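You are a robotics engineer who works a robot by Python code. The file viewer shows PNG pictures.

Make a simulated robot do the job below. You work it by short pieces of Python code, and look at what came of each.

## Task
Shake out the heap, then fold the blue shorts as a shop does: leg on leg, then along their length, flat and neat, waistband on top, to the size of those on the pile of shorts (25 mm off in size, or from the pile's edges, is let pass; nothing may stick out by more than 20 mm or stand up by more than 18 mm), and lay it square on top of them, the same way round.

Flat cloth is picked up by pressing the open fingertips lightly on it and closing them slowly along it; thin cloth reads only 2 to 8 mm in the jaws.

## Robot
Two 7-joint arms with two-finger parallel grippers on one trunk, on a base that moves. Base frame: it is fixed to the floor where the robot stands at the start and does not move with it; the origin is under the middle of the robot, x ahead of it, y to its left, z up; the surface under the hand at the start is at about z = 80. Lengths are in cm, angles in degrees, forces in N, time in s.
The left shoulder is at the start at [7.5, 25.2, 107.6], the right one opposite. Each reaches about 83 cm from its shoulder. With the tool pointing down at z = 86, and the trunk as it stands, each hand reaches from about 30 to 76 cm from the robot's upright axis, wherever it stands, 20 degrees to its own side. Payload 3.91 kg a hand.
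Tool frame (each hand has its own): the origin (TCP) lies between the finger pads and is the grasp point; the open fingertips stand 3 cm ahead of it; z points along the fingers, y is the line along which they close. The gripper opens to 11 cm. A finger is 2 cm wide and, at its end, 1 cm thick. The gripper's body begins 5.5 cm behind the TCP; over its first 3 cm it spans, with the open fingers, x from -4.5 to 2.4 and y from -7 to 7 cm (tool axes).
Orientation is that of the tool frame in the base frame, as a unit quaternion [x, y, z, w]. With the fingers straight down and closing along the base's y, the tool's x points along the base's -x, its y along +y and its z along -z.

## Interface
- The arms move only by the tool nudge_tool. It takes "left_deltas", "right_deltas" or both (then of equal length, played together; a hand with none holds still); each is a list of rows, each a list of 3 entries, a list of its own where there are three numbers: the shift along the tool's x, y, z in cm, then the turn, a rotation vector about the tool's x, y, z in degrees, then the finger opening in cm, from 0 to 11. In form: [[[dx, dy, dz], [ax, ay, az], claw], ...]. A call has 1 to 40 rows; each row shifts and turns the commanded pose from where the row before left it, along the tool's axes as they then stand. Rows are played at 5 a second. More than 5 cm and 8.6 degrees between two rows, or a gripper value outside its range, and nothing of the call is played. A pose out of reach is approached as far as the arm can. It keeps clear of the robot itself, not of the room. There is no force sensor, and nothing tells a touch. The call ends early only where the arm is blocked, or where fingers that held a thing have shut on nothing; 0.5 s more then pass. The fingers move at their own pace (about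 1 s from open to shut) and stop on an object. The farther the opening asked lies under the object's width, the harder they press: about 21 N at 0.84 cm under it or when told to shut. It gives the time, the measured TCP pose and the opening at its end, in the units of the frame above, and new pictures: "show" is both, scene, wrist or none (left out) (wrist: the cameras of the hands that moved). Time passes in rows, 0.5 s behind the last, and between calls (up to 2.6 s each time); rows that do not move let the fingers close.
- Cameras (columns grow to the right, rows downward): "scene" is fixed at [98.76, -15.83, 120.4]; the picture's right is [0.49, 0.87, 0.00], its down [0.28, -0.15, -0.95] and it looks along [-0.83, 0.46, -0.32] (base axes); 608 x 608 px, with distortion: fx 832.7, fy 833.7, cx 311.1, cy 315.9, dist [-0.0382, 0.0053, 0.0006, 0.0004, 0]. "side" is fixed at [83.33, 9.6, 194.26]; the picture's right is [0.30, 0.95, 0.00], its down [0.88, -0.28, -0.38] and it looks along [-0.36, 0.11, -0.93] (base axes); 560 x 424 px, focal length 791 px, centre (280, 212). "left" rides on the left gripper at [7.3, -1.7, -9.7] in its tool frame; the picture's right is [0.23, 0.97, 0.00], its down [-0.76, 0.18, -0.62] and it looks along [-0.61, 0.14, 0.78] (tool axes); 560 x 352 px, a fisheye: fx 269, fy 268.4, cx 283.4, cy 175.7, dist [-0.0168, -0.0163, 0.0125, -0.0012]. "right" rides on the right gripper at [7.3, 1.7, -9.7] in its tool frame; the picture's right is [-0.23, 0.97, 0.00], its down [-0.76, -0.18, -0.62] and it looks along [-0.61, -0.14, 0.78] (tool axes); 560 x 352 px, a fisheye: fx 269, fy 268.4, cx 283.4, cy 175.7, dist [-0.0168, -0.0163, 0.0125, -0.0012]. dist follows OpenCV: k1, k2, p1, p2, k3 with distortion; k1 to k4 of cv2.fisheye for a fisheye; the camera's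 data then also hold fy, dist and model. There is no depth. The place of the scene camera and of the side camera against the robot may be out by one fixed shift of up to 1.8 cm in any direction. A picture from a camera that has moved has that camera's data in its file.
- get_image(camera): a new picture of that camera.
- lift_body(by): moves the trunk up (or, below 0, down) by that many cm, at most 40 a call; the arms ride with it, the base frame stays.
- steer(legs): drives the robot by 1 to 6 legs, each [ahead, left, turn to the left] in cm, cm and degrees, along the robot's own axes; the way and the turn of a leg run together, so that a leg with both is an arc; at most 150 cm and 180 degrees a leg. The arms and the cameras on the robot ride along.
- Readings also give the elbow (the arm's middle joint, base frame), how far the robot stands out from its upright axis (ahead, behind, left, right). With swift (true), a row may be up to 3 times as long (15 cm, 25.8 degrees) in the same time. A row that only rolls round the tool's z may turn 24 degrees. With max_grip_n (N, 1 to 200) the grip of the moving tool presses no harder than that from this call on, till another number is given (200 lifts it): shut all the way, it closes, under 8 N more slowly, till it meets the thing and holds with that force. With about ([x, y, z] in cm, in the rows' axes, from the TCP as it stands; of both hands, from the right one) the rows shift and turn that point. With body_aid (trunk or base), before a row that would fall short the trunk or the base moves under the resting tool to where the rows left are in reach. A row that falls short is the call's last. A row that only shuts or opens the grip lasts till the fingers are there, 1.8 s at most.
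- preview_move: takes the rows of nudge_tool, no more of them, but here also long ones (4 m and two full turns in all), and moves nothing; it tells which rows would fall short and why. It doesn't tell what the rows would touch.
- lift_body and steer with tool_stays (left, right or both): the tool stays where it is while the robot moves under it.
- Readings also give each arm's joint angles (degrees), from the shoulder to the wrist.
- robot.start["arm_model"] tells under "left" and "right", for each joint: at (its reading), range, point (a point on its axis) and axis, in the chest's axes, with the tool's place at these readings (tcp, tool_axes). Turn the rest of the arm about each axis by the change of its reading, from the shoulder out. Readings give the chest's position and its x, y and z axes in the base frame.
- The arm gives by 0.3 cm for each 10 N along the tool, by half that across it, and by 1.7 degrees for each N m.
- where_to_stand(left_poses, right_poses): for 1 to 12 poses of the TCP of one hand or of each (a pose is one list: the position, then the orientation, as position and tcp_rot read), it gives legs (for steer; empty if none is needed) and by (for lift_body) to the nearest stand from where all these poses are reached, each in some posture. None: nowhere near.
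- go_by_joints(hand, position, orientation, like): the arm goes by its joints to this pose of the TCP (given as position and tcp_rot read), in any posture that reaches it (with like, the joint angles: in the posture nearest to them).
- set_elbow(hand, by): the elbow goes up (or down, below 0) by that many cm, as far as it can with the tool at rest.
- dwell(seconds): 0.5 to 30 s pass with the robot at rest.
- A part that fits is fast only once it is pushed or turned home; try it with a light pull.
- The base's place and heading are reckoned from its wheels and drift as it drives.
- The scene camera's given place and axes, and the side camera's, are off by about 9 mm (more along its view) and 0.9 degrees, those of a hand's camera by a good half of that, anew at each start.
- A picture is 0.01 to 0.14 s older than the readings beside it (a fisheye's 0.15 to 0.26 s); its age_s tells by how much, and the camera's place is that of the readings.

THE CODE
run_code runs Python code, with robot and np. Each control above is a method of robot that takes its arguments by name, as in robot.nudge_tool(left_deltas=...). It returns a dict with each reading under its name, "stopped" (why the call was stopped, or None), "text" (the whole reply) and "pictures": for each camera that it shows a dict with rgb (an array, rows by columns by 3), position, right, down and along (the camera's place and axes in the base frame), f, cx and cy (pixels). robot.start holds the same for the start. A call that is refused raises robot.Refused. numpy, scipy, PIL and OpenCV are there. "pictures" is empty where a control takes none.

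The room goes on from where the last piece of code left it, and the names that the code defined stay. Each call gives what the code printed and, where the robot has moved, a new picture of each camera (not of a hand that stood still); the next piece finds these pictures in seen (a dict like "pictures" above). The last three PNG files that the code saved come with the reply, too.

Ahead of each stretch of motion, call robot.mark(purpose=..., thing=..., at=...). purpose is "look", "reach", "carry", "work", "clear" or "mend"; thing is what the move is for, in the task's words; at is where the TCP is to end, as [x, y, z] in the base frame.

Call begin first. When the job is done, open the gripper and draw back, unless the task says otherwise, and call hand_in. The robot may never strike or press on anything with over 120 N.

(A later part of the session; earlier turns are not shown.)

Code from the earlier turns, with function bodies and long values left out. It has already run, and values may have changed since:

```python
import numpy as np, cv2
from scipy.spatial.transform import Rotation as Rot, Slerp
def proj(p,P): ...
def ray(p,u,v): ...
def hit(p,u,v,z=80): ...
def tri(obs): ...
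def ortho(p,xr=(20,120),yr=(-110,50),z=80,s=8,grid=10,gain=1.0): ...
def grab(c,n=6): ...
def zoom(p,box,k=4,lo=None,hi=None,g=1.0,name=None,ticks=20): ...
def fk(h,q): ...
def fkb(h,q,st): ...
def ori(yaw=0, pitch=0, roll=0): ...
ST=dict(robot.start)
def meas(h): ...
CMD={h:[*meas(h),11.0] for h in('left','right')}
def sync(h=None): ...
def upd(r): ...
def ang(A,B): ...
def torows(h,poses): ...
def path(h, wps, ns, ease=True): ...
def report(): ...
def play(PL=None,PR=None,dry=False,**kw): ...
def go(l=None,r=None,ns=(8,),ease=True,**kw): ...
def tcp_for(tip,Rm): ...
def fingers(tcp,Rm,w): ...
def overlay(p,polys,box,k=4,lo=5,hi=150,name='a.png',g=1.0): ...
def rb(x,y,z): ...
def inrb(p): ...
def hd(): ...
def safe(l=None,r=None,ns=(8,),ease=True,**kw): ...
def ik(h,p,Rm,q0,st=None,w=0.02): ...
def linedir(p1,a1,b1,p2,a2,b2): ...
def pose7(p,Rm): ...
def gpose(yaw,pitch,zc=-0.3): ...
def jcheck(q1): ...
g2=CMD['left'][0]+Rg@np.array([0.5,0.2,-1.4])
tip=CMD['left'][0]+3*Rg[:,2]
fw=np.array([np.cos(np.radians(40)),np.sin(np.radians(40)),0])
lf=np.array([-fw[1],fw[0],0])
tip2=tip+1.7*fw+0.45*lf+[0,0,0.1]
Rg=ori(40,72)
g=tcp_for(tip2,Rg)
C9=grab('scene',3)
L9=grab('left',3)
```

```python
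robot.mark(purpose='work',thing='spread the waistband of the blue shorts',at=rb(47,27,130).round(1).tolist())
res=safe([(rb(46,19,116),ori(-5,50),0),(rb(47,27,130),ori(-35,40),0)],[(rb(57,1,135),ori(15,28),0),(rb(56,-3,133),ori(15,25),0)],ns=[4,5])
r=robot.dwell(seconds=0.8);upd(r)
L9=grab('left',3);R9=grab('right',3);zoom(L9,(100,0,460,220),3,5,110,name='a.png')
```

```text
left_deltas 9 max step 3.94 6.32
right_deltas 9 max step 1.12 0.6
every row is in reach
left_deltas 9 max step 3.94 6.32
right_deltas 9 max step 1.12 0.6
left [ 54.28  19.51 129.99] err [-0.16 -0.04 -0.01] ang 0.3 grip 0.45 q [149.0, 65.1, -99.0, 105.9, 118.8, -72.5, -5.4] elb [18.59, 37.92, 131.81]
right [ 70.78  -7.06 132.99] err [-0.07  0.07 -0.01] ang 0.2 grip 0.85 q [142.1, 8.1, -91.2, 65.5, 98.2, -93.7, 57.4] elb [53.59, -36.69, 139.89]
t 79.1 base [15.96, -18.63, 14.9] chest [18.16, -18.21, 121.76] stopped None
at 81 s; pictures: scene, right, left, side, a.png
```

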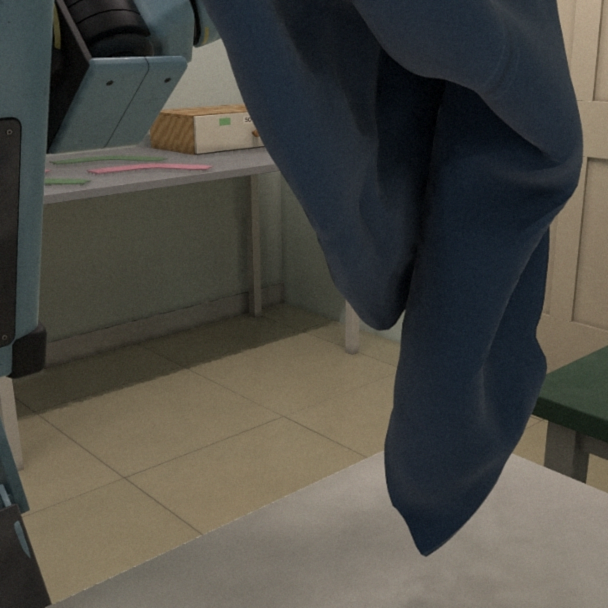

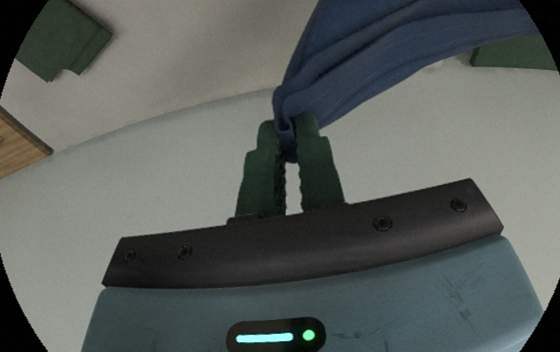

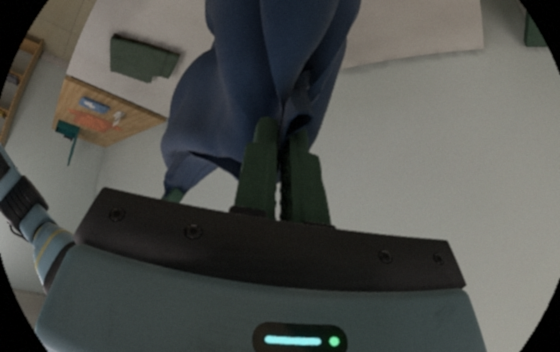

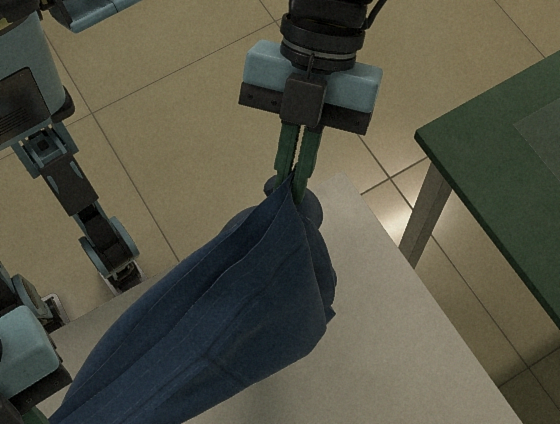

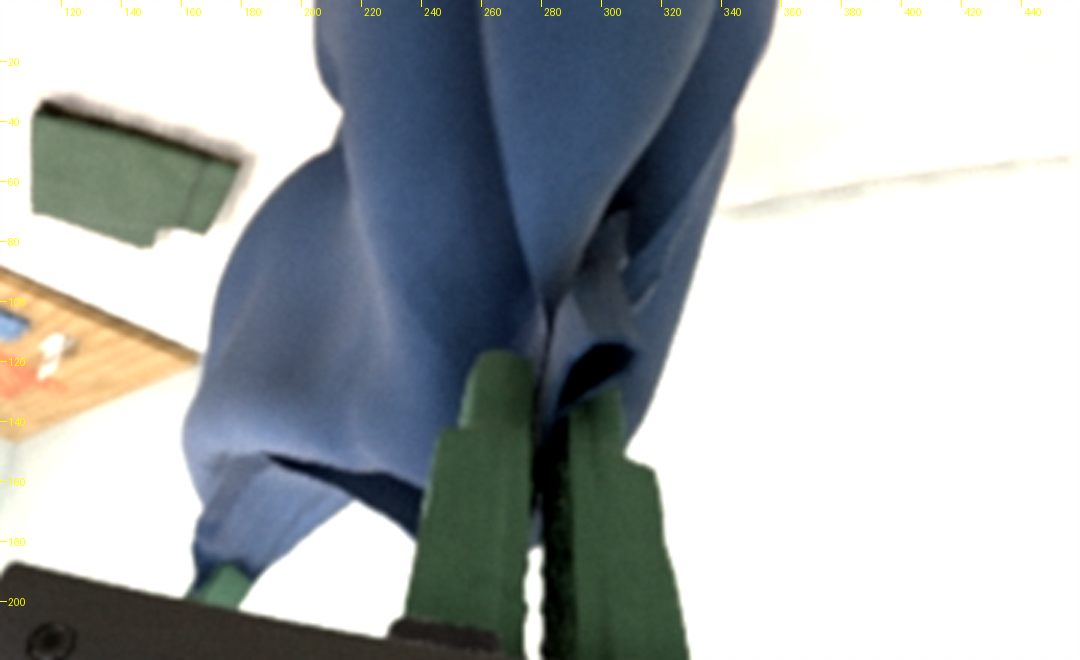

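```python
def tipof(h,cmd=False):
    p,Rm=(CMD[h][0],CMD[h][1]) if cmd else meas(h);return p+3*Rm[:,2]
def span(): return round(float(np.linalg.norm(tipof('left')-tipof('right'))),2)
d=tipof('left',1)-tipof('right',1);d/=np.linalg.norm(d);print(span(),d)
robot.mark(purpose='mend',thing='pull the caught leg fold out of the left fingertips',at=(CMD['left'][0]+4.8*d).round(1).tolist())
res=safe([(CMD['left'][0]+4.6*d,None,0)],None,ns=[5],max_grip_n=4)
print(span())
L9=grab('left',3);S9=grab('side',3);zoom(L9,(100,0,460,220),3,5,110,name='a.png');zoom(S9,(0,120,400,424),3,5,90,name='b.png')
```

```text
29.99 [-0.53471947  0.84065287 -0.08589433]
left_deltas 5 max step 1.18 0.0
every row is in reach
left_deltas 5 max step 1.18 0.0
left [ 51.87  23.26 129.59] err [-0.11 -0.15 -0.01] ang 0.3 grip 0.53 q [148.5, 71.2, -97.4, 105.9, 119.5, -76.3, -10.2] elb [15.9, 38.91, 129.7]
right [ 70.72  -6.95 132.98] err [-0.13  0.18 -0.02] ang 0.3 grip 0.85 q [142.0, 8.1, -91.1, 65.5, 98.4, -93.5, 57.4] elb [53.59, -36.69, 139.89]
t 82.5 base [15.96, -18.63, 14.9] chest [18.17, -18.2, 121.76] stopped None
34.31
at 83 s; pictures: scene, left, side, a.png, b.png
```

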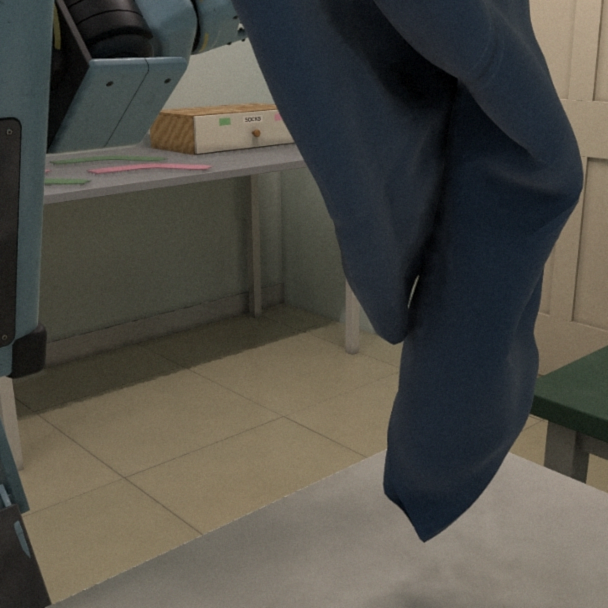

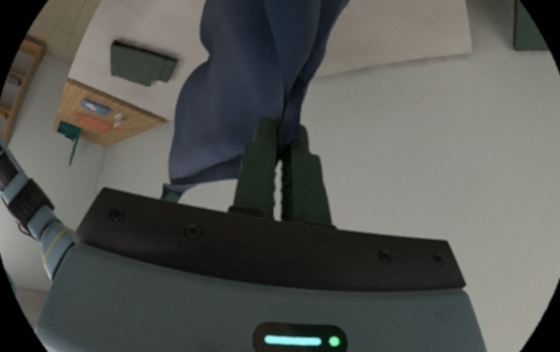

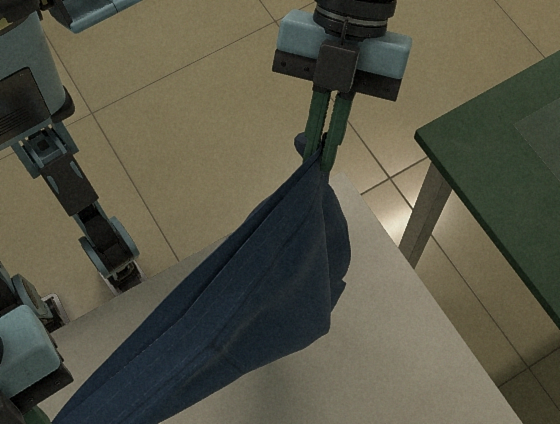

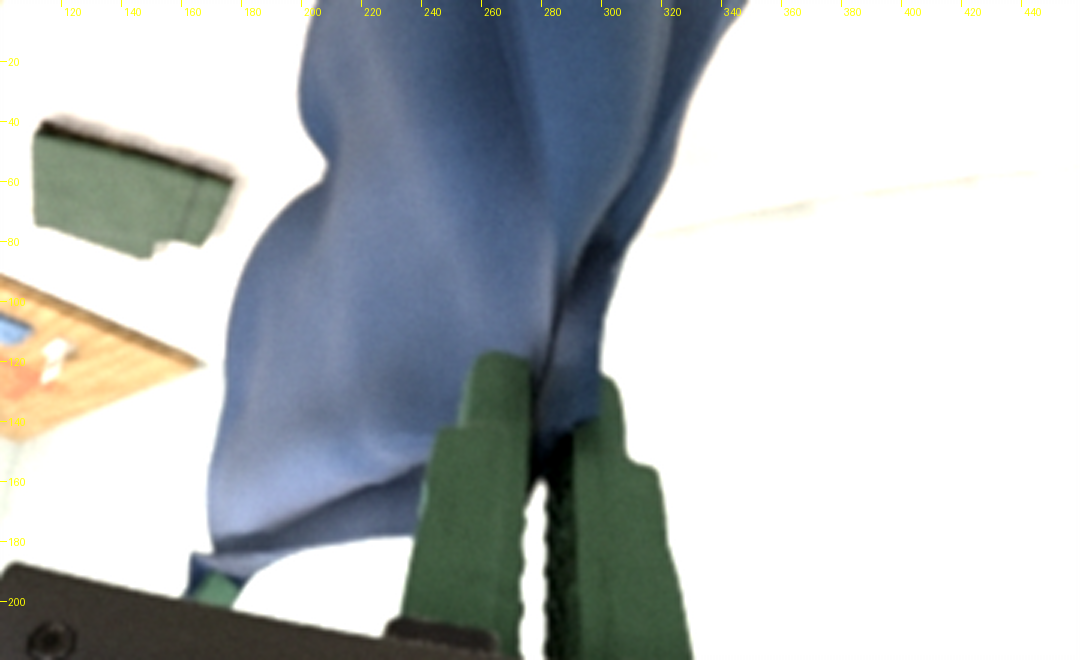

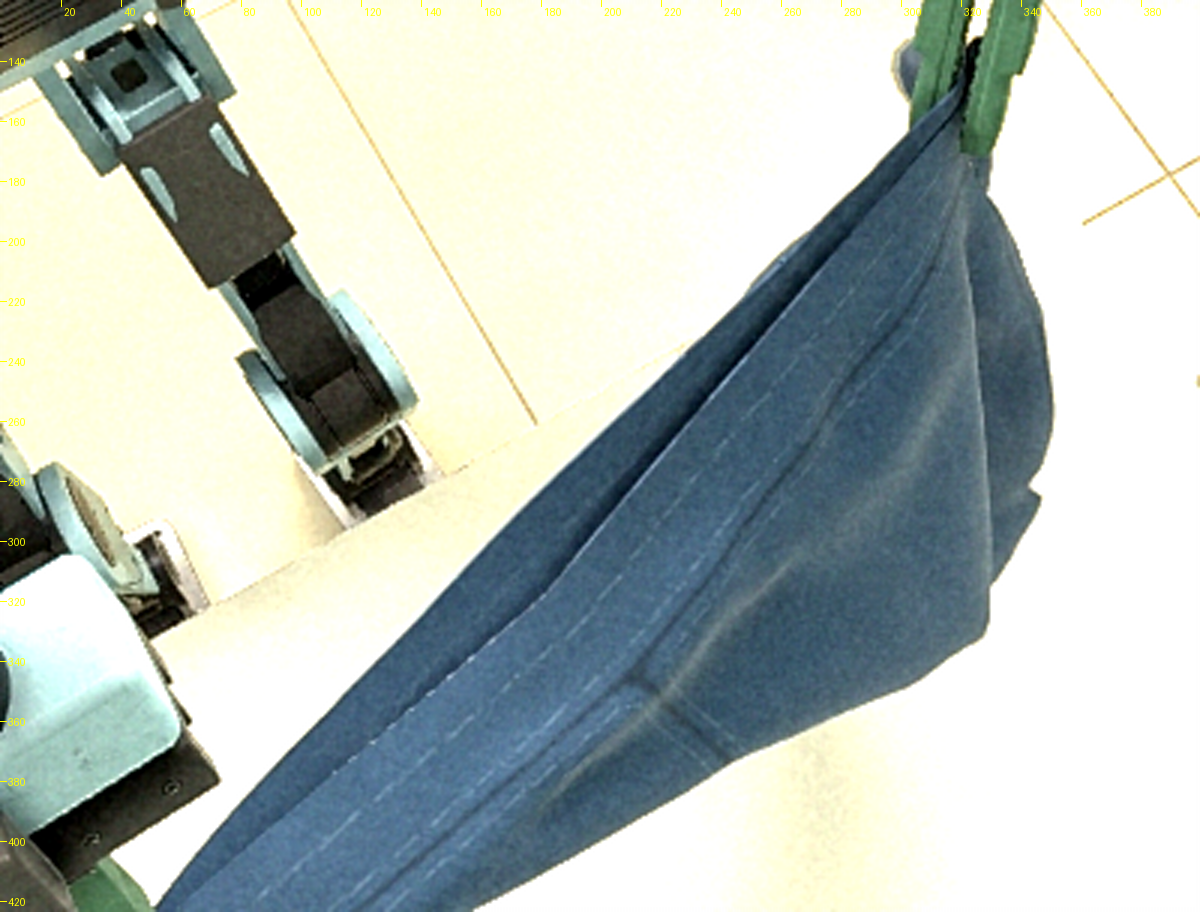

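```python
res=safe([(CMD['left'][0]+0.7*d,None,0)],None,ns=[3],max_grip_n=4)
print(span())
L9=grab('left',3);S9=grab('side',3);zoom(L9,(200,60,360,200),6,5,110,name='a.png');zoom(S9,(200,100,400,324),4,5,90,name='b.png')
```

```text
left_deltas 3 max step 0.3 0.0
every row is in reach
left_deltas 3 max step 0.3 0.0
left [ 51.54  23.82 129.53] err [-0.06 -0.18 -0.01] ang 0.4 grip 0.53 q [148.3, 72.1, -97.2, 105.8, 119.6, -76.8, -11.1] elb [15.5, 38.99, 129.29]
right [ 70.68  -6.9  132.97] err [-0.17  0.23 -0.03] ang 0.4 grip 0.85 q [142.0, 8.1, -91.1, 65.5, 98.4, -93.5, 57.4] elb [53.59, -36.69, 139.89]
t 85.4 base [15.96, -18.63, 14.9] chest [18.17, -18.22, 121.76] stopped None
34.89
at 86 s; pictures: scene, left, side, a.png, b.png
```

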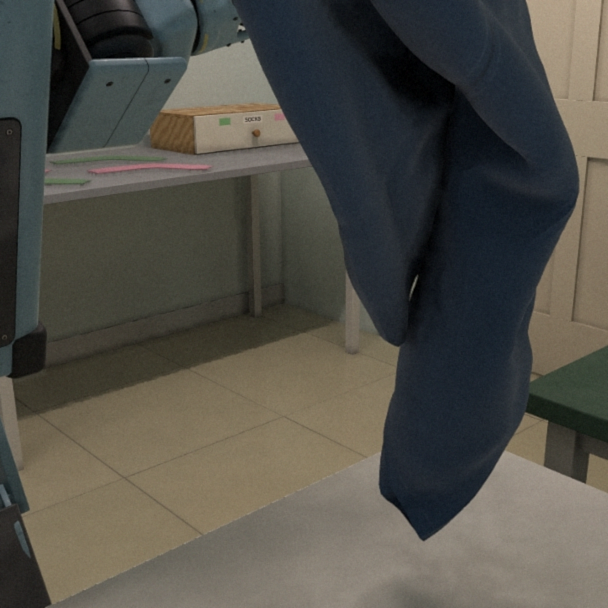

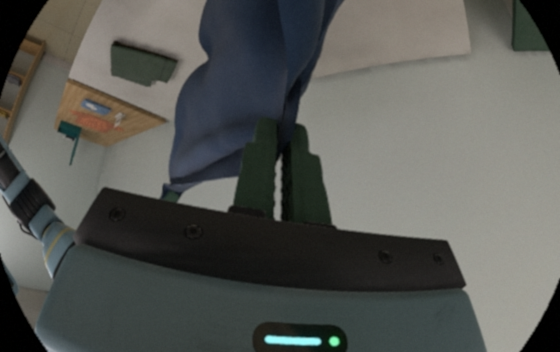

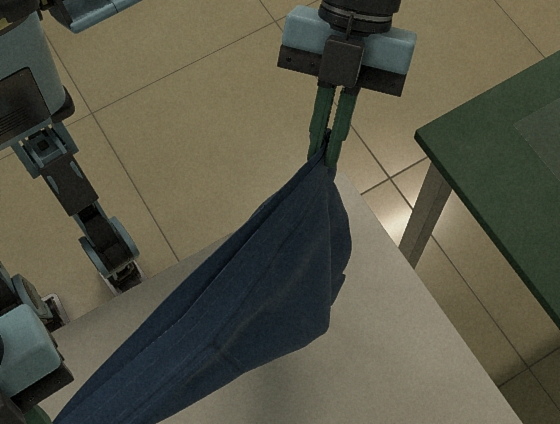

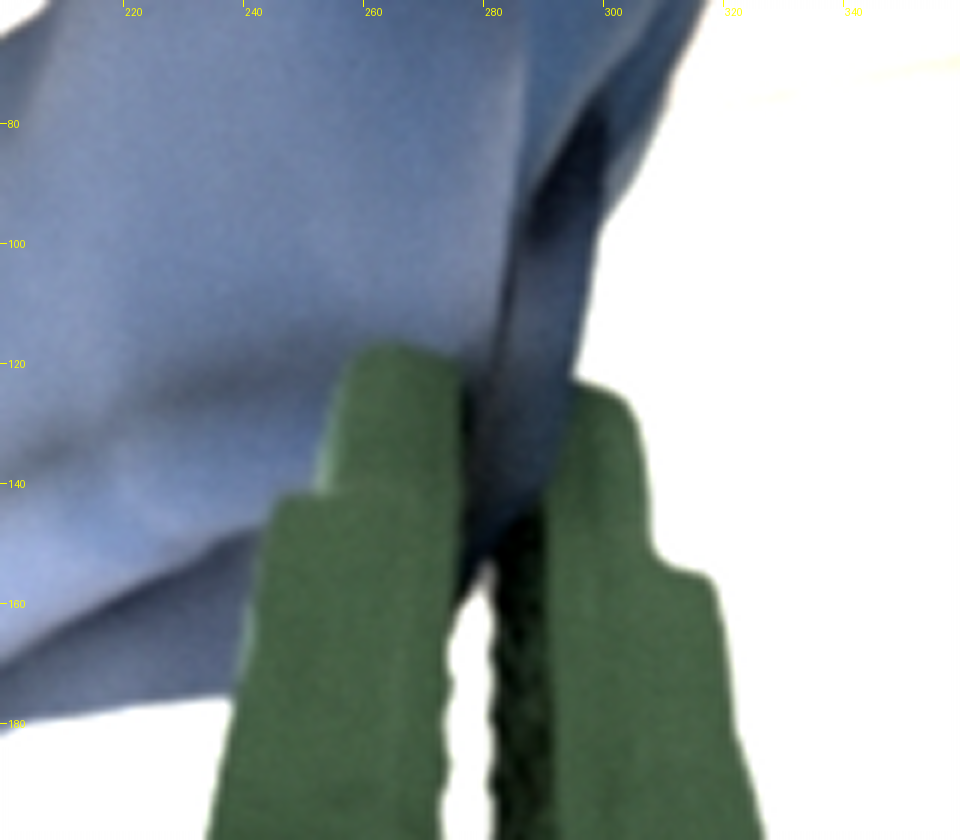

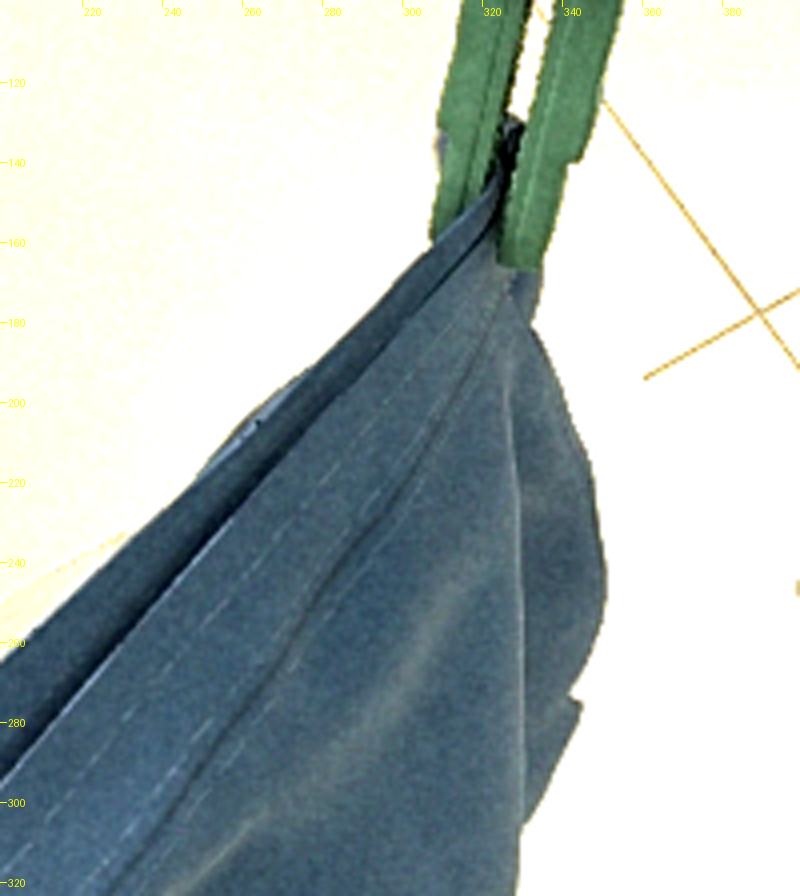

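```python
res=safe([(CMD['left'][0]+0.8*d,None,0)],None,ns=[3],max_grip_n=4)
print(span())
L9=grab('left',3);S9=grab('side',3);zoom(L9,(200,60,360,200),6,5,110,name='a.png');zoom(S9,(200,100,400,324),4,5,90,name='b.png')
```

```text
left_deltas 3 max step 0.34 0.0
every row is in reach
left_deltas 3 max step 0.34 0.0
left [ 51.03  24.56 129.45] err [-0.15 -0.12 -0.03] ang 0.3 grip 0.43 q [148.3, 73.2, -96.9, 105.6, 119.7, -77.8, -11.9] elb [15.11, 39.1, 129.02]
right [ 70.72  -6.93 132.92] err [-0.13  0.2  -0.08] ang 0.3 grip 0.85 q [142.0, 8.1, -91.2, 65.5, 98.4, -93.5, 57.4] elb [53.61, -36.7, 139.79]
t 87.0 base [15.96, -18.63, 14.9] chest [18.16, -18.2, 121.75] stopped None
35.84
at 88 s; pictures: scene, left, side, a.png, b.png
```

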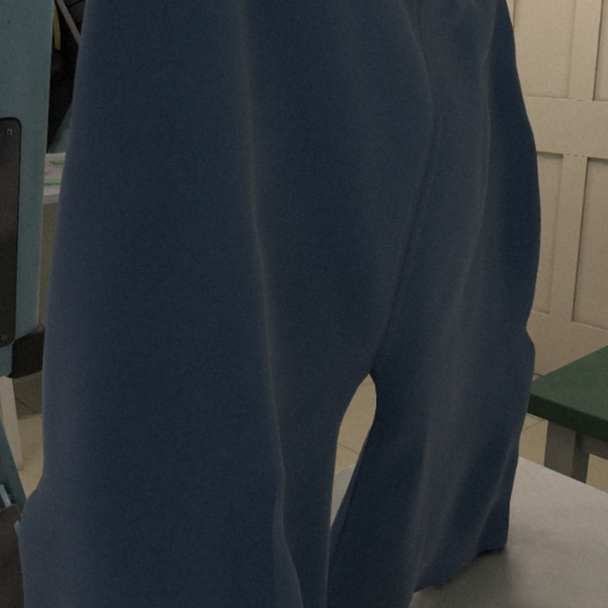

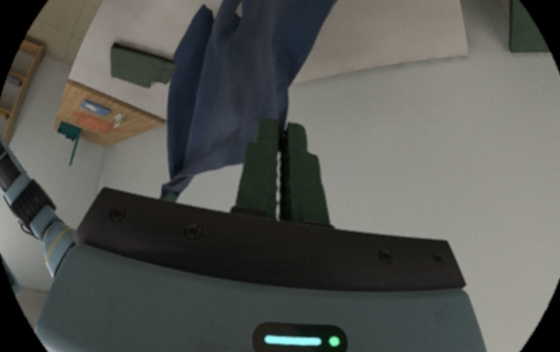

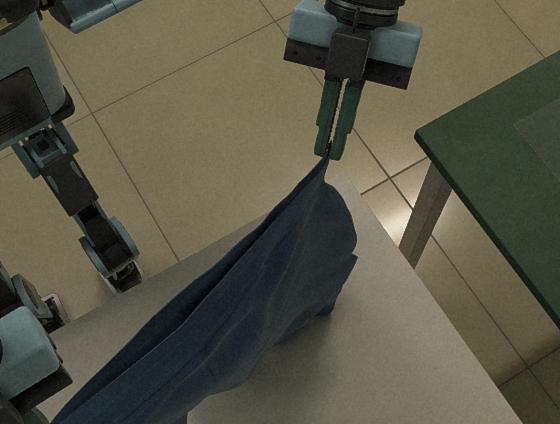

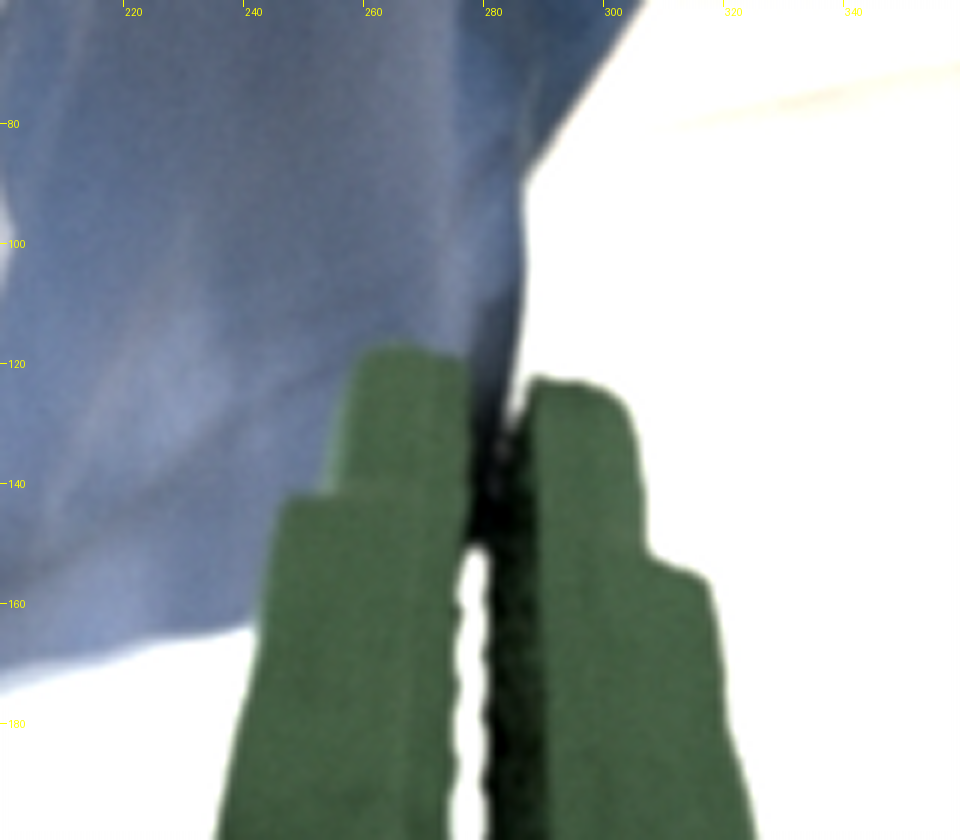

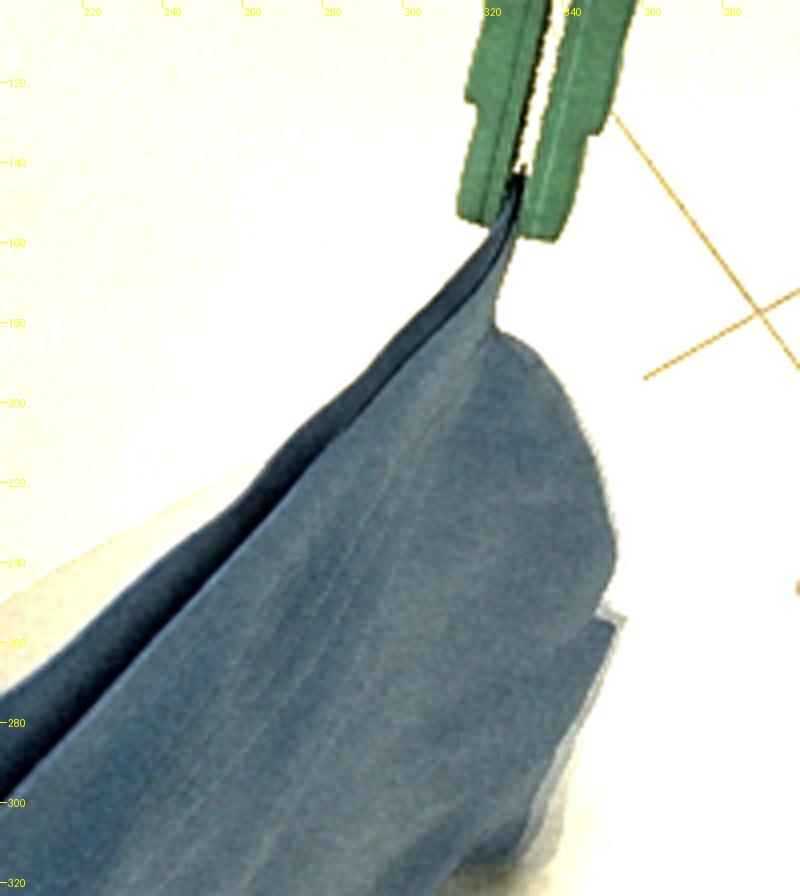

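```python
def ori2(yaw,lx=0,ly=0):
    # robot-frame yaw; lx/ly: fingers lean ahead / to the left (robot axes)
    H=Rot.from_euler('z',hd(),degrees=True).as_matrix()
    return H@Rot.from_rotvec(np.radians([ly,-lx,0])).as_matrix()@ori(yaw)
def W(x,y,z,yaw,lx=0,ly=0,c=0):
    Rm=ori2(yaw,lx,ly);return (tcp_for(rb(x,y,z),Rm),Rm,c)
robot.mark(purpose='work',thing='shake out the blue shorts',at=rb(47,24,136).round(1).tolist())
res=safe([(CMD['left'][0]-0.8*d,None,0)],None,ns=[2],max_grip_n=200)
lw=[W(49,22,133,-55,22,-25)];rw=[W(54,-12,133,10,25,10)]
res=safe(lw,rw,ns=[5]);print(span())
def offs(h,seq):
    p,Rm,c=CMD[h];H=Rot.from_euler('z',hd(),degrees=True).as_matrix()
    return [(p+H@np.array(s_,float),Rm,c) for s_ in seq]
seq=[(3,0,6),(3,0,6),(-4,0,-2),(-4,0,-2),(4,0,7),(4,0,7),(-4,0,-2),(-4,0,-2),(4,0,7),(4,0,7),(0,0,0),(0,0,0)]
_=play(offs('left',seq),offs('right',seq),dry=True)
```

```text
left_deltas 2 max step 0.42 0.0
every row is in reach
left_deltas 2 max step 0.42 0.0
left [ 51.48  23.94 129.58] err [-0.12 -0.06  0.04] ang 0.2 grip 0.29 q [148.0, 72.1, -96.6, 105.5, 119.6, -77.3, -11.1] elb [15.61, 38.99, 129.31]
right [ 70.84  -7.06 132.93] err [-0.01  0.07 -0.07] ang 0.2 grip 0.85 q [142.1, 8.1, -91.3, 65.4, 98.2, -93.7, 57.4] elb [53.58, -36.7, 139.9]
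t 88.9 base [15.96, -18.63, 14.9] chest [18.18, -18.23, 121.76] stopped None
left_deltas 5 max step 2.81 1.72
right_deltas 5 max step 2.68 2.47
every row is in reach
left_deltas 5 max step 2.81 1.72
right_deltas 5 max step 2.68 2.47
left [ 56.1   16.01 135.53] err [-0.19 -0.13  0.02] ang 0.2 grip 0.29 q [150.8, 52.2, -94.4, 94.6, 120.3, -83.0, -6.4] elb [23.62, 34.59, 136.29]
right [ 70.16 -17.13 135.67] err [ 0.02  0.02 -0.  ] ang 0.1 grip 0.84 q [143.5, 28.2, -86.3, 81.7, 103.5, -91.7, 47.2] elb [53.9, -48.38, 139.09]
t 91.0 base [15.96, -18.63, 14.9] chest [18.24, -18.17, 121.65] stopped None
34.3
left_deltas 12 max step 12.04 0.0
right_deltas 12 max step 12.04 0.0
every row is in reach
at 91 s; pictures: scene, right, left, side
```

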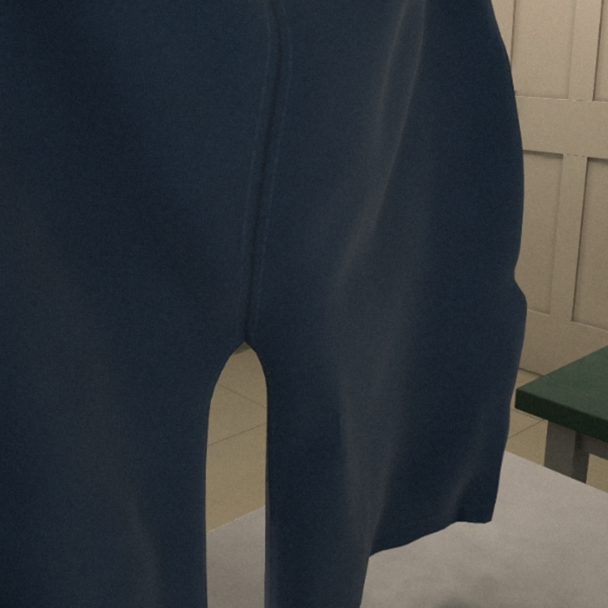

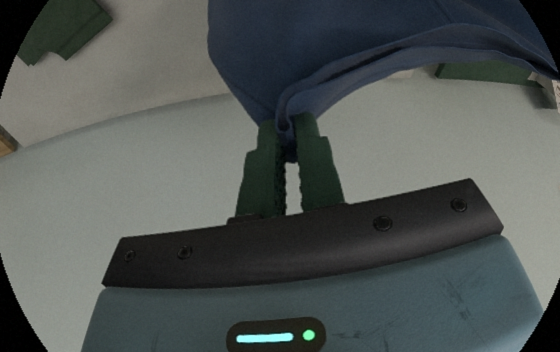

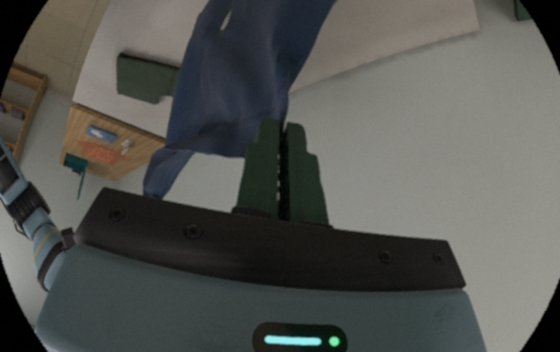

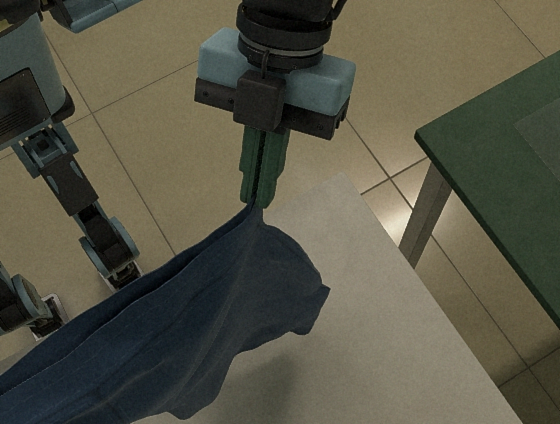

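```python
robot.mark(purpose='work',thing='shake out the blue shorts',at=CMD['left'][0].round(1).tolist())
seq=[(3,0,6),(3,0,6),(-3,0,-2),(-3,0,-2),(3,0,6),(3,0,6),(-3,0,-2),(-3,0,-2),(0,0,1),(0,0,1)]
_=play(offs('left',seq),offs('right',seq),swift=True)
r=robot.dwell(seconds=1.5);upd(r)
S9=grab('side',2);L9=grab('left',2);zoom(S9,(0,160,360,424),3,5,90,name='b.png');zoom(L9,(130,0,360,200),4,5,110,name='a.png')
```

```text
left_deltas 10 max step 10.0 0.0
right_deltas 10 max step 10.0 0.0
left [ 56.09  16.06 136.55] err [-0.2  -0.08  0.04] ang 0.2 grip 0.29 q [151.0, 51.4, -93.3, 92.8, 120.6, -84.5, -6.6] elb [23.9, 34.3, 136.6]
right [ 70.08 -17.12 136.69] err [-0.06  0.03  0.02] ang 0.2 grip 0.84 q [144.4, 27.4, -86.2, 79.9, 104.1, -92.7, 46.4] elb [53.7, -47.99, 139.48]
t 95.3 base [15.96, -18.63, 14.9] chest [18.24, -18.19, 121.63] stopped None
at 98 s; pictures: scene, right, left, side, b.png, a.png
```

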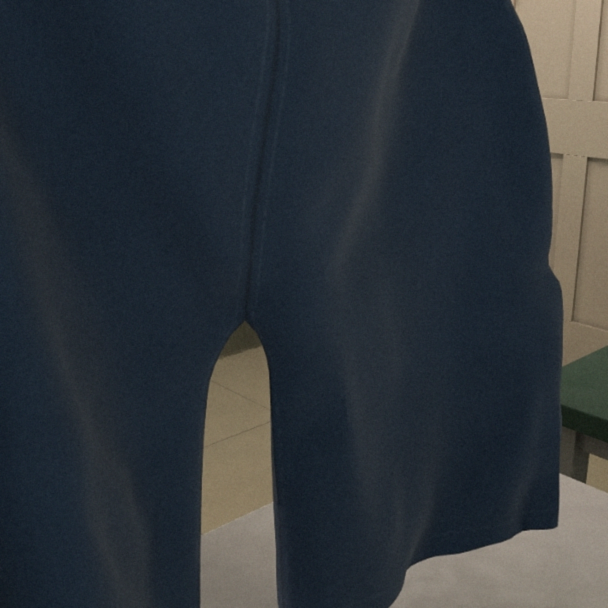

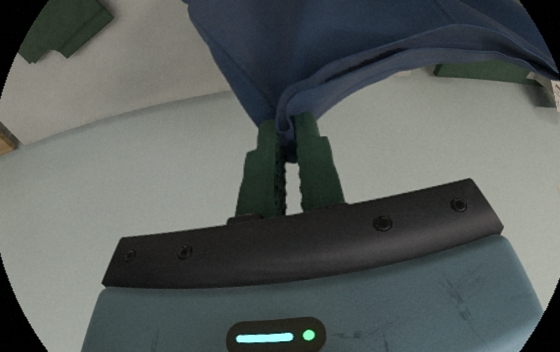

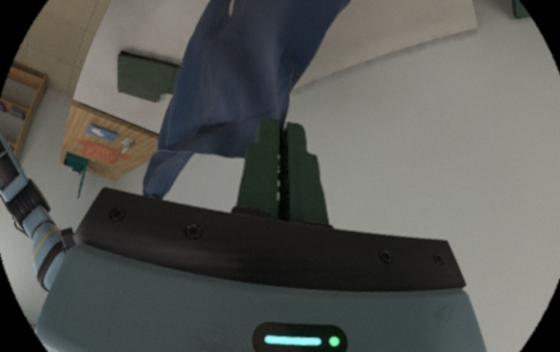

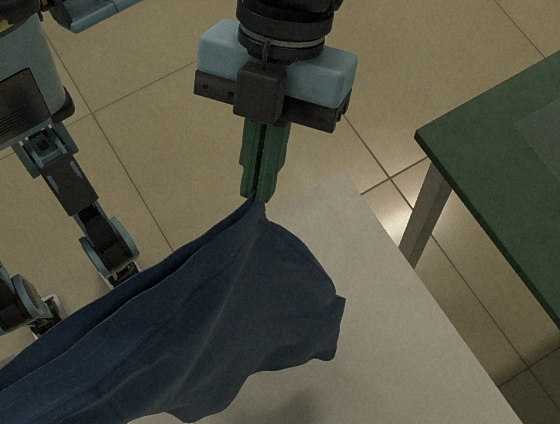

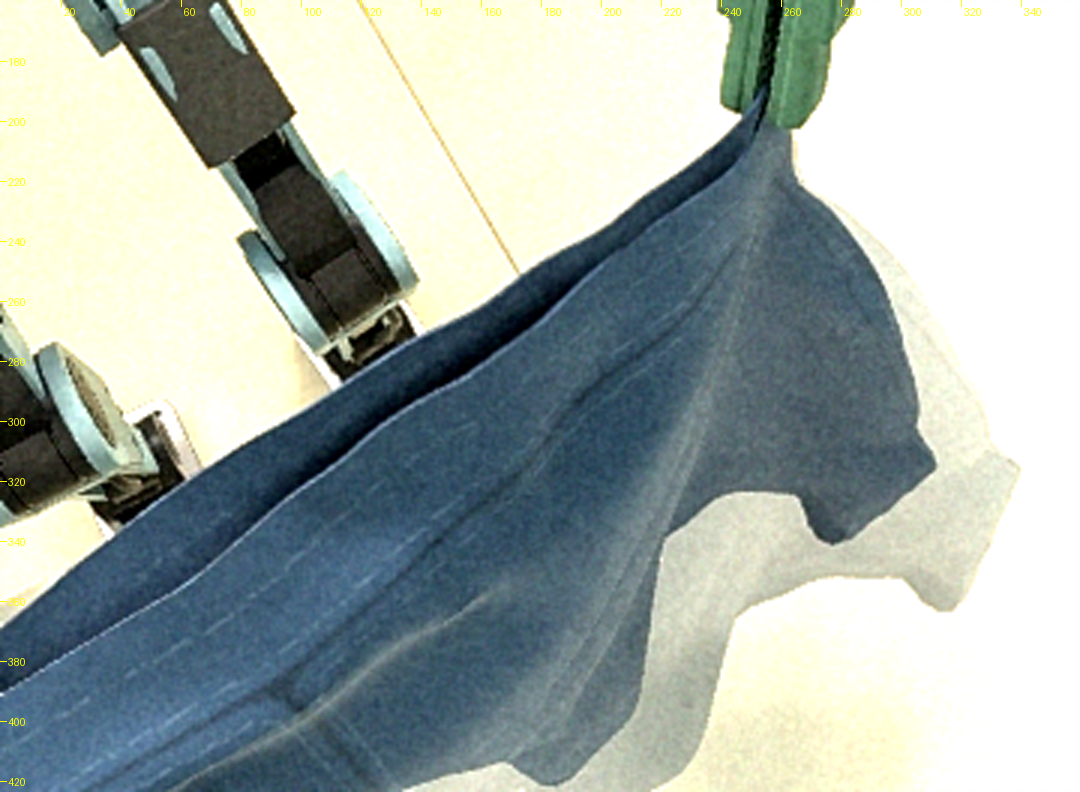

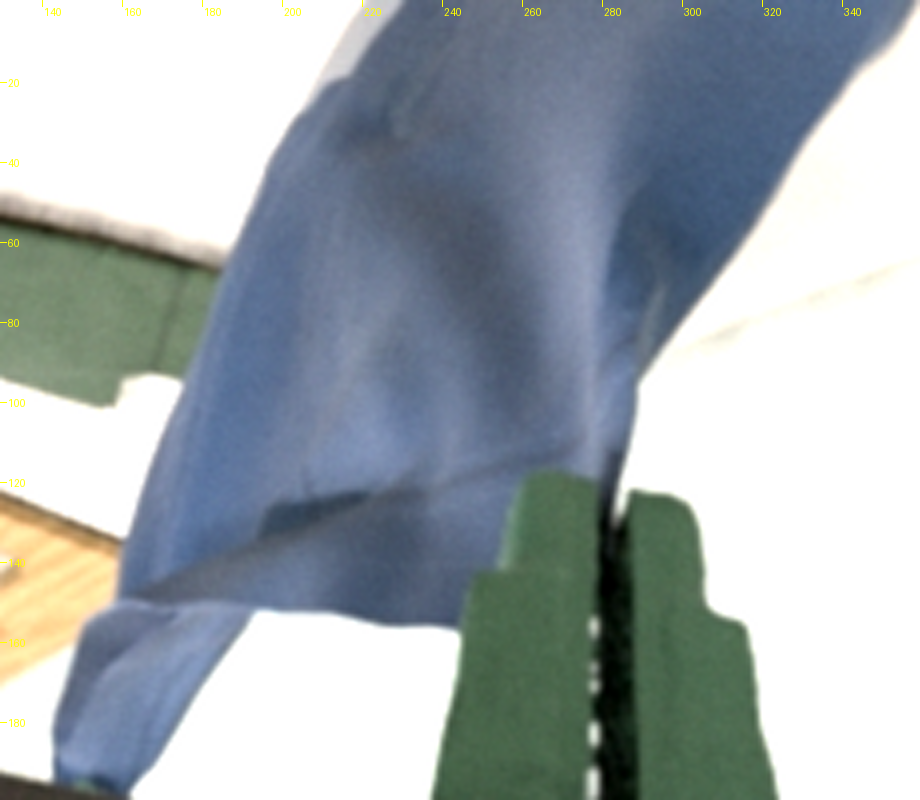

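```python
TO=np.array([33.6,35.6]);TA=12.8
def tb(u,v,z=80):
    c,s_=np.cos(np.radians(TA)),np.sin(np.radians(TA));return np.array([TO[0]+c*u-s_*v,TO[1]+s_*u+c*v,z])
def intb(p):
    c,s_=np.cos(np.radians(TA)),np.sin(np.radians(TA));d=np.array(p[:2])-TO;return np.array([c*d[0]+s_*d[1],-s_*d[0]+c*d[1],p[2] if len(p)>2 else 0])
print('robot in table',intb(ST['robot x, y, heading']))
def pv(h,wps,ns):
    P=path(h,wps,ns);r=robot.preview_move(**{h+'_deltas':torows(h,P)});return r['text'][:230]
for yl in(10,16):
  for xl in(31,35):
    print('L',xl,yl,pv('left',[W(40,20,133,-30,25,-15),W(xl,yl,130,-10,25,0)],[4,4]))
for ye,ly in((-2,-15),(-6,-25),(-10,-30),(-14,-35)):
  for xl in(31,35):
    print('Lend',xl,ye,pv('left',[W(40,20,133,-30,25,-15),W(xl,14,130,-10,25,0),W(xl,ye,86,-10,0,ly)],[4,4,12]))
for yr,lx,ly in((0,35,20),(5,35,30),(10,35,40),(14,35,45)):
  for xr in(65,69):
    print('R',xr,yr,pv('right',[W(62,-6,133,40,30,15),W(xr,yr,130,70,lx,ly)],[4,5]))
```

```text
robot in table [-29.21620964 -48.97423399  14.9       ]
L 31 10 left hand would fall short: row 6, 7, 8 (row 6: the arm would meet the robot's body; short by 1.4 cm and 2.0 degrees; no clear posture reaches the last pose from here; it does with the base -10.0 cm ahead and 0.0 to the left; it d
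L 35 10 left hand would fall short: row 7, 8 (row 7: the arm would meet the robot's body; short by 2.5 cm and 4.0 degrees; no clear posture reaches the last pose from here; it does with the base -7.1 cm ahead and 7.1 to the left; it does 
L 31 16 left hand would fall short: row 7, 8 (row 7: the arm would meet the robot's body; short by 2.9 cm and 6.0 degrees; no clear posture reaches the last pose from here; it does with the base -10.0 cm ahead and 0.0 to the left; it does
L 35 16 left hand would fall short: row 8 (row 8: the arm would meet the robot's body; short by 1.2 cm and 6.0 degrees; no clear posture reaches the last pose from here; it does with the base -7.1 cm ahead and 7.1 to the left; it does wit
Lend 31 -2 left hand would fall short: row 6, 7, 8, 9, 10, 11, 12, 13, 14, 15, 16 (row 6: the arm would meet the robot's body; short by 0.6 cm and 1.0 degrees; another posture of the arm reaches the last pose; with body_aid the robot looks f
Lend 35 -2 left hand would fall short: row 7, 8, 9, 10, 11 (row 7: the arm would meet the robot's body; short by 0.7 cm and 2.0 degrees; another posture of the arm reaches the last pose; with body_aid the robot looks for a place from which t
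Lend 31 -6 left hand would fall short: row 6, 7, 8, 9, 10, 11, 12, 13, 14, 15, 16 (row 6: the arm would meet the robot's body; short by 0.4 cm and 1.0 degrees; another posture of the arm reaches the last pose; with body_aid the robot looks f
Lend 35 -6 left hand would fall short: row 7, 8, 9, 10, 11 (row 7: the arm would meet the robot's body; short by 0.6 cm and 1.0 degrees; another posture of the arm reaches the last pose; with body_aid the robot looks for a place from which t
Lend 31 -10 left hand would fall short: row 6, 7, 8, 9, 10, 11, 12, 13, 14, 15, 16, 17 (row 6: the arm would meet the robot's body; short by 0.4 cm and 1.0 degrees; another posture of the arm reaches the last pose; with body_aid the robot loo
Lend 35 -10 left hand would fall short: row 7, 8, 9, 10, 11 (row 7: the arm would meet the robot's body; short by 0.6 cm and 1.0 degrees; another posture of the arm reaches the last pose; with body_aid the robot looks for a place from which t
Lend 31 -14 left hand would fall short: row 6, 7, 8, 9, 10, 11, 12, 13, 14, 15, 16, 17 (row 6: the arm would meet the robot's body; short by 0.4 cm and 1.0 degrees; another posture of the arm reaches the last pose; with body_aid the robot loo
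Lend 35 -14 left hand would fall short: row 7, 8, 9, 10, 11, 12 (row 7: the arm would meet the robot's body; short by 0.5 cm and 1.0 degrees; another posture of the arm reaches the last pose; with body_aid the robot looks for a place from whi
R 65 0 every row is in reach
R 69 0 every row is in reach
R 65 5 every row is in reach
R 69 5 every row is in reach
R 65 10 every row is in reach
R 69 10 every row is in reach
R 65 14 every row is in reach
R 69 14 every row is in reach
at 102 s; pictures: scene, side
```

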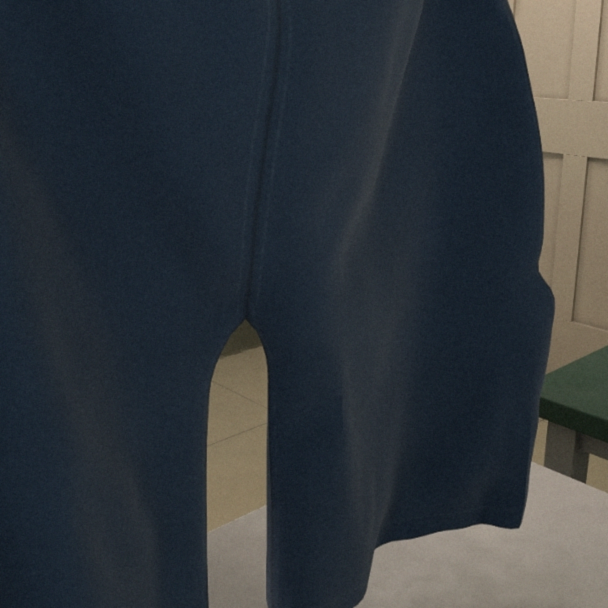

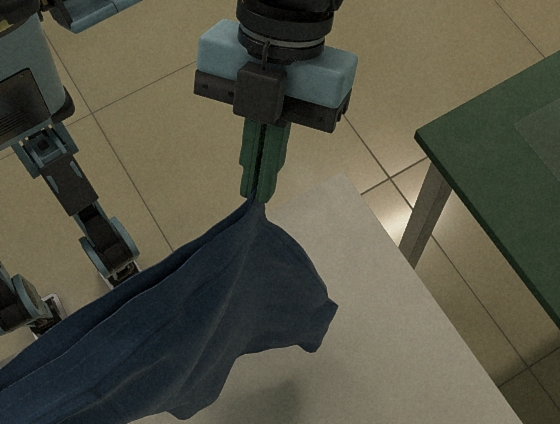

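```python
report();print(span())
def pv(h,wps,ns):
    P=path(h,wps,ns);r=robot.preview_move(**{h+'_deltas':torows(h,P)});t=r['text']
    return 'ok' if 'every row' in t else t[t.find('row'):][:130]
for xl,yl,lx,ly in((36,20,10,-25),(36,20,0,-35),(38,20,15,-20),(38,18,10,-30),(34,22,0,-30),(40,18,15,-25)):
    print('L',xl,yl,lx,ly,pv('left',[W(xl,yl,130,-25,lx,ly)],[6]))
for xl in(33,36,39):
  for ye,ly in((-4,-15),(-10,-25),(-15,-30)):
    print('Lend',xl,ye,pv('left',[W(38,20,130,-25,10,-25),W(xl,ye,84,-15,0,ly)],[6,14]))
for xr,yr,lx,ly in((70,14,35,35),(73,14,40,40),(73,10,40,30),(75,12,45,40),(70,18,40,50)):
    print('R',xr,yr,pv('right',[W(62,-6,133,40,30,15),W(xr,yr,130,70,lx,ly)],[4,5]))
for xr,lx in((68,15),(71,25),(74,30)):
    print('Rend',xr,pv('right',[W(62,-6,133,40,30,15),W(70,12,130,70,35,35),W(xr,-16,84,80,lx,0)],[4,5,14]))
```

```text
left [ 56.1   16.07 136.56] err [-0.19 -0.07  0.05] ang 0.2 grip 0.29 q [151.0, 51.4, -93.3, 92.8, 120.6, -84.5, -6.6] elb [23.9, 34.3, 136.6]
right [ 70.09 -17.11 136.69] err [-0.05  0.04  0.02] ang 0.1 grip 0.84 q [144.4, 27.4, -86.2, 79.9, 104.1, -92.7, 46.4] elb [53.7, -47.99, 139.48]
t 96.9 base [15.96, -18.63, 14.9] chest [18.26, -18.18, 121.63] stopped None
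34.31
L 36 20 10 -25 ok
L 36 20 0 -35 ok
L 38 20 15 -20 ok
L 38 18 10 -30 ok
L 34 22 0 -30 ok
L 40 18 15 -25 ok
Lend 33 -4 ok
Lend 33 -10 ok
Lend 33 -15 ok
Lend 36 -4 ok
Lend 36 -10 ok
Lend 36 -15 ok
Lend 39 -4 ok
Lend 39 -10 ok
Lend 39 -15 ok
R 70 14 row 8, 9 (row 8: the arm would meet the robot's body; short by 0.6 cm and 1.0 degrees; no clear posture reaches the last pose from
R 73 14 row 8, 9 (row 8: the arm would meet the robot's body; short by 0.9 cm and 1.0 degrees; no clear posture reaches the last pose from
R 73 10 row 8, 9 (row 8: the arm would meet the robot's body; short by 0.7 cm and 1.0 degrees; no clear posture reaches the last pose from
R 75 12 row 9 (row 9: the arm would meet the robot's body; short by 2.4 cm and 7.0 degrees; no clear posture reaches the last pose from he
R 70 18 ok
Rend 68 row 9, 10, 11 (row 9: the arm would meet the robot's body; short by 1.9 cm and 6.0 degrees; another posture of the arm reaches the
Rend 71 row 9, 10, 11 (row 9: the arm would meet the robot's body; short by 1.3 cm and 4.0 degrees; another posture of the arm reaches the
Rend 74 row 9, 10, 11 (row 9: the arm would meet the robot's body; short by 1.1 cm and 4.0 degrees; another posture of the arm reaches the
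at 107 s; pictures: scene, side
```

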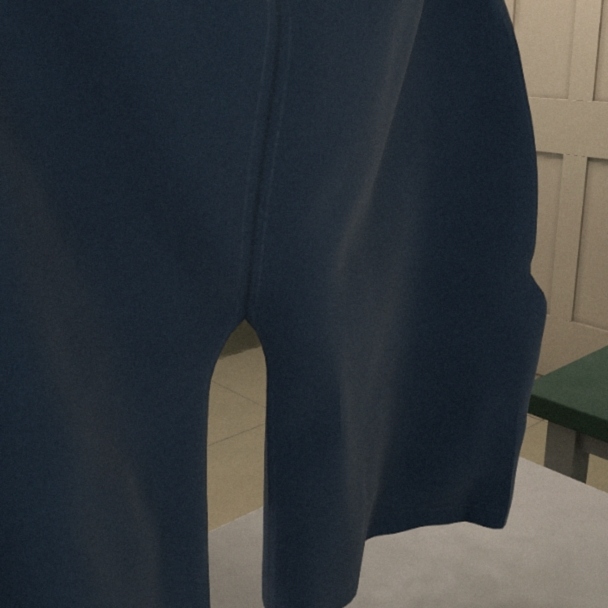

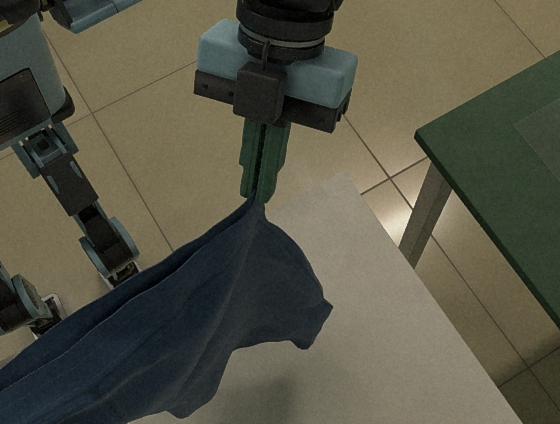

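```python
SP=34.8
def band(cx,cy,th):
    b=SP/2*np.array([np.sin(np.radians(th)),-np.cos(np.radians(th))]);return np.array([cx,cy])-b,np.array([cx,cy])+b
def pair(cx,cy,z,th,Lo,Ro):
    a,b=band(cx,cy,th);return W(a[0],a[1],z,*Lo),W(b[0],b[1],z,*Ro)
def turn_wps():
    return [pair(52,8,134,33,(-45,17,-25),(32,28,22)),pair(52.5,12,134,58,(-35,12,-25),(52,33,36)),pair(53,16,132.5,81,(-25,8,-25),(70,37,48))]
def stroke_wps():
    return [pair(52.3,11.5,127,81,(-25,8,-25),(70,35,42)),pair(49.8,-4,108,81,(-20,4,-25),(75,25,20)),pair(47.5,-19,91,81,(-15,0,-28),(80,15,0))]
T1=turn_wps();T2=stroke_wps()
_=go([w[0] for w in T1+T2],[w[1] for w in T1+T2],ns=[4,4,4,3,7,7],dry=True)
```

```text
left_deltas 29 max step 3.98 3.02
right_deltas 29 max step 3.83 5.77
every row is in reach
at 107 s; pictures: scene, side
```

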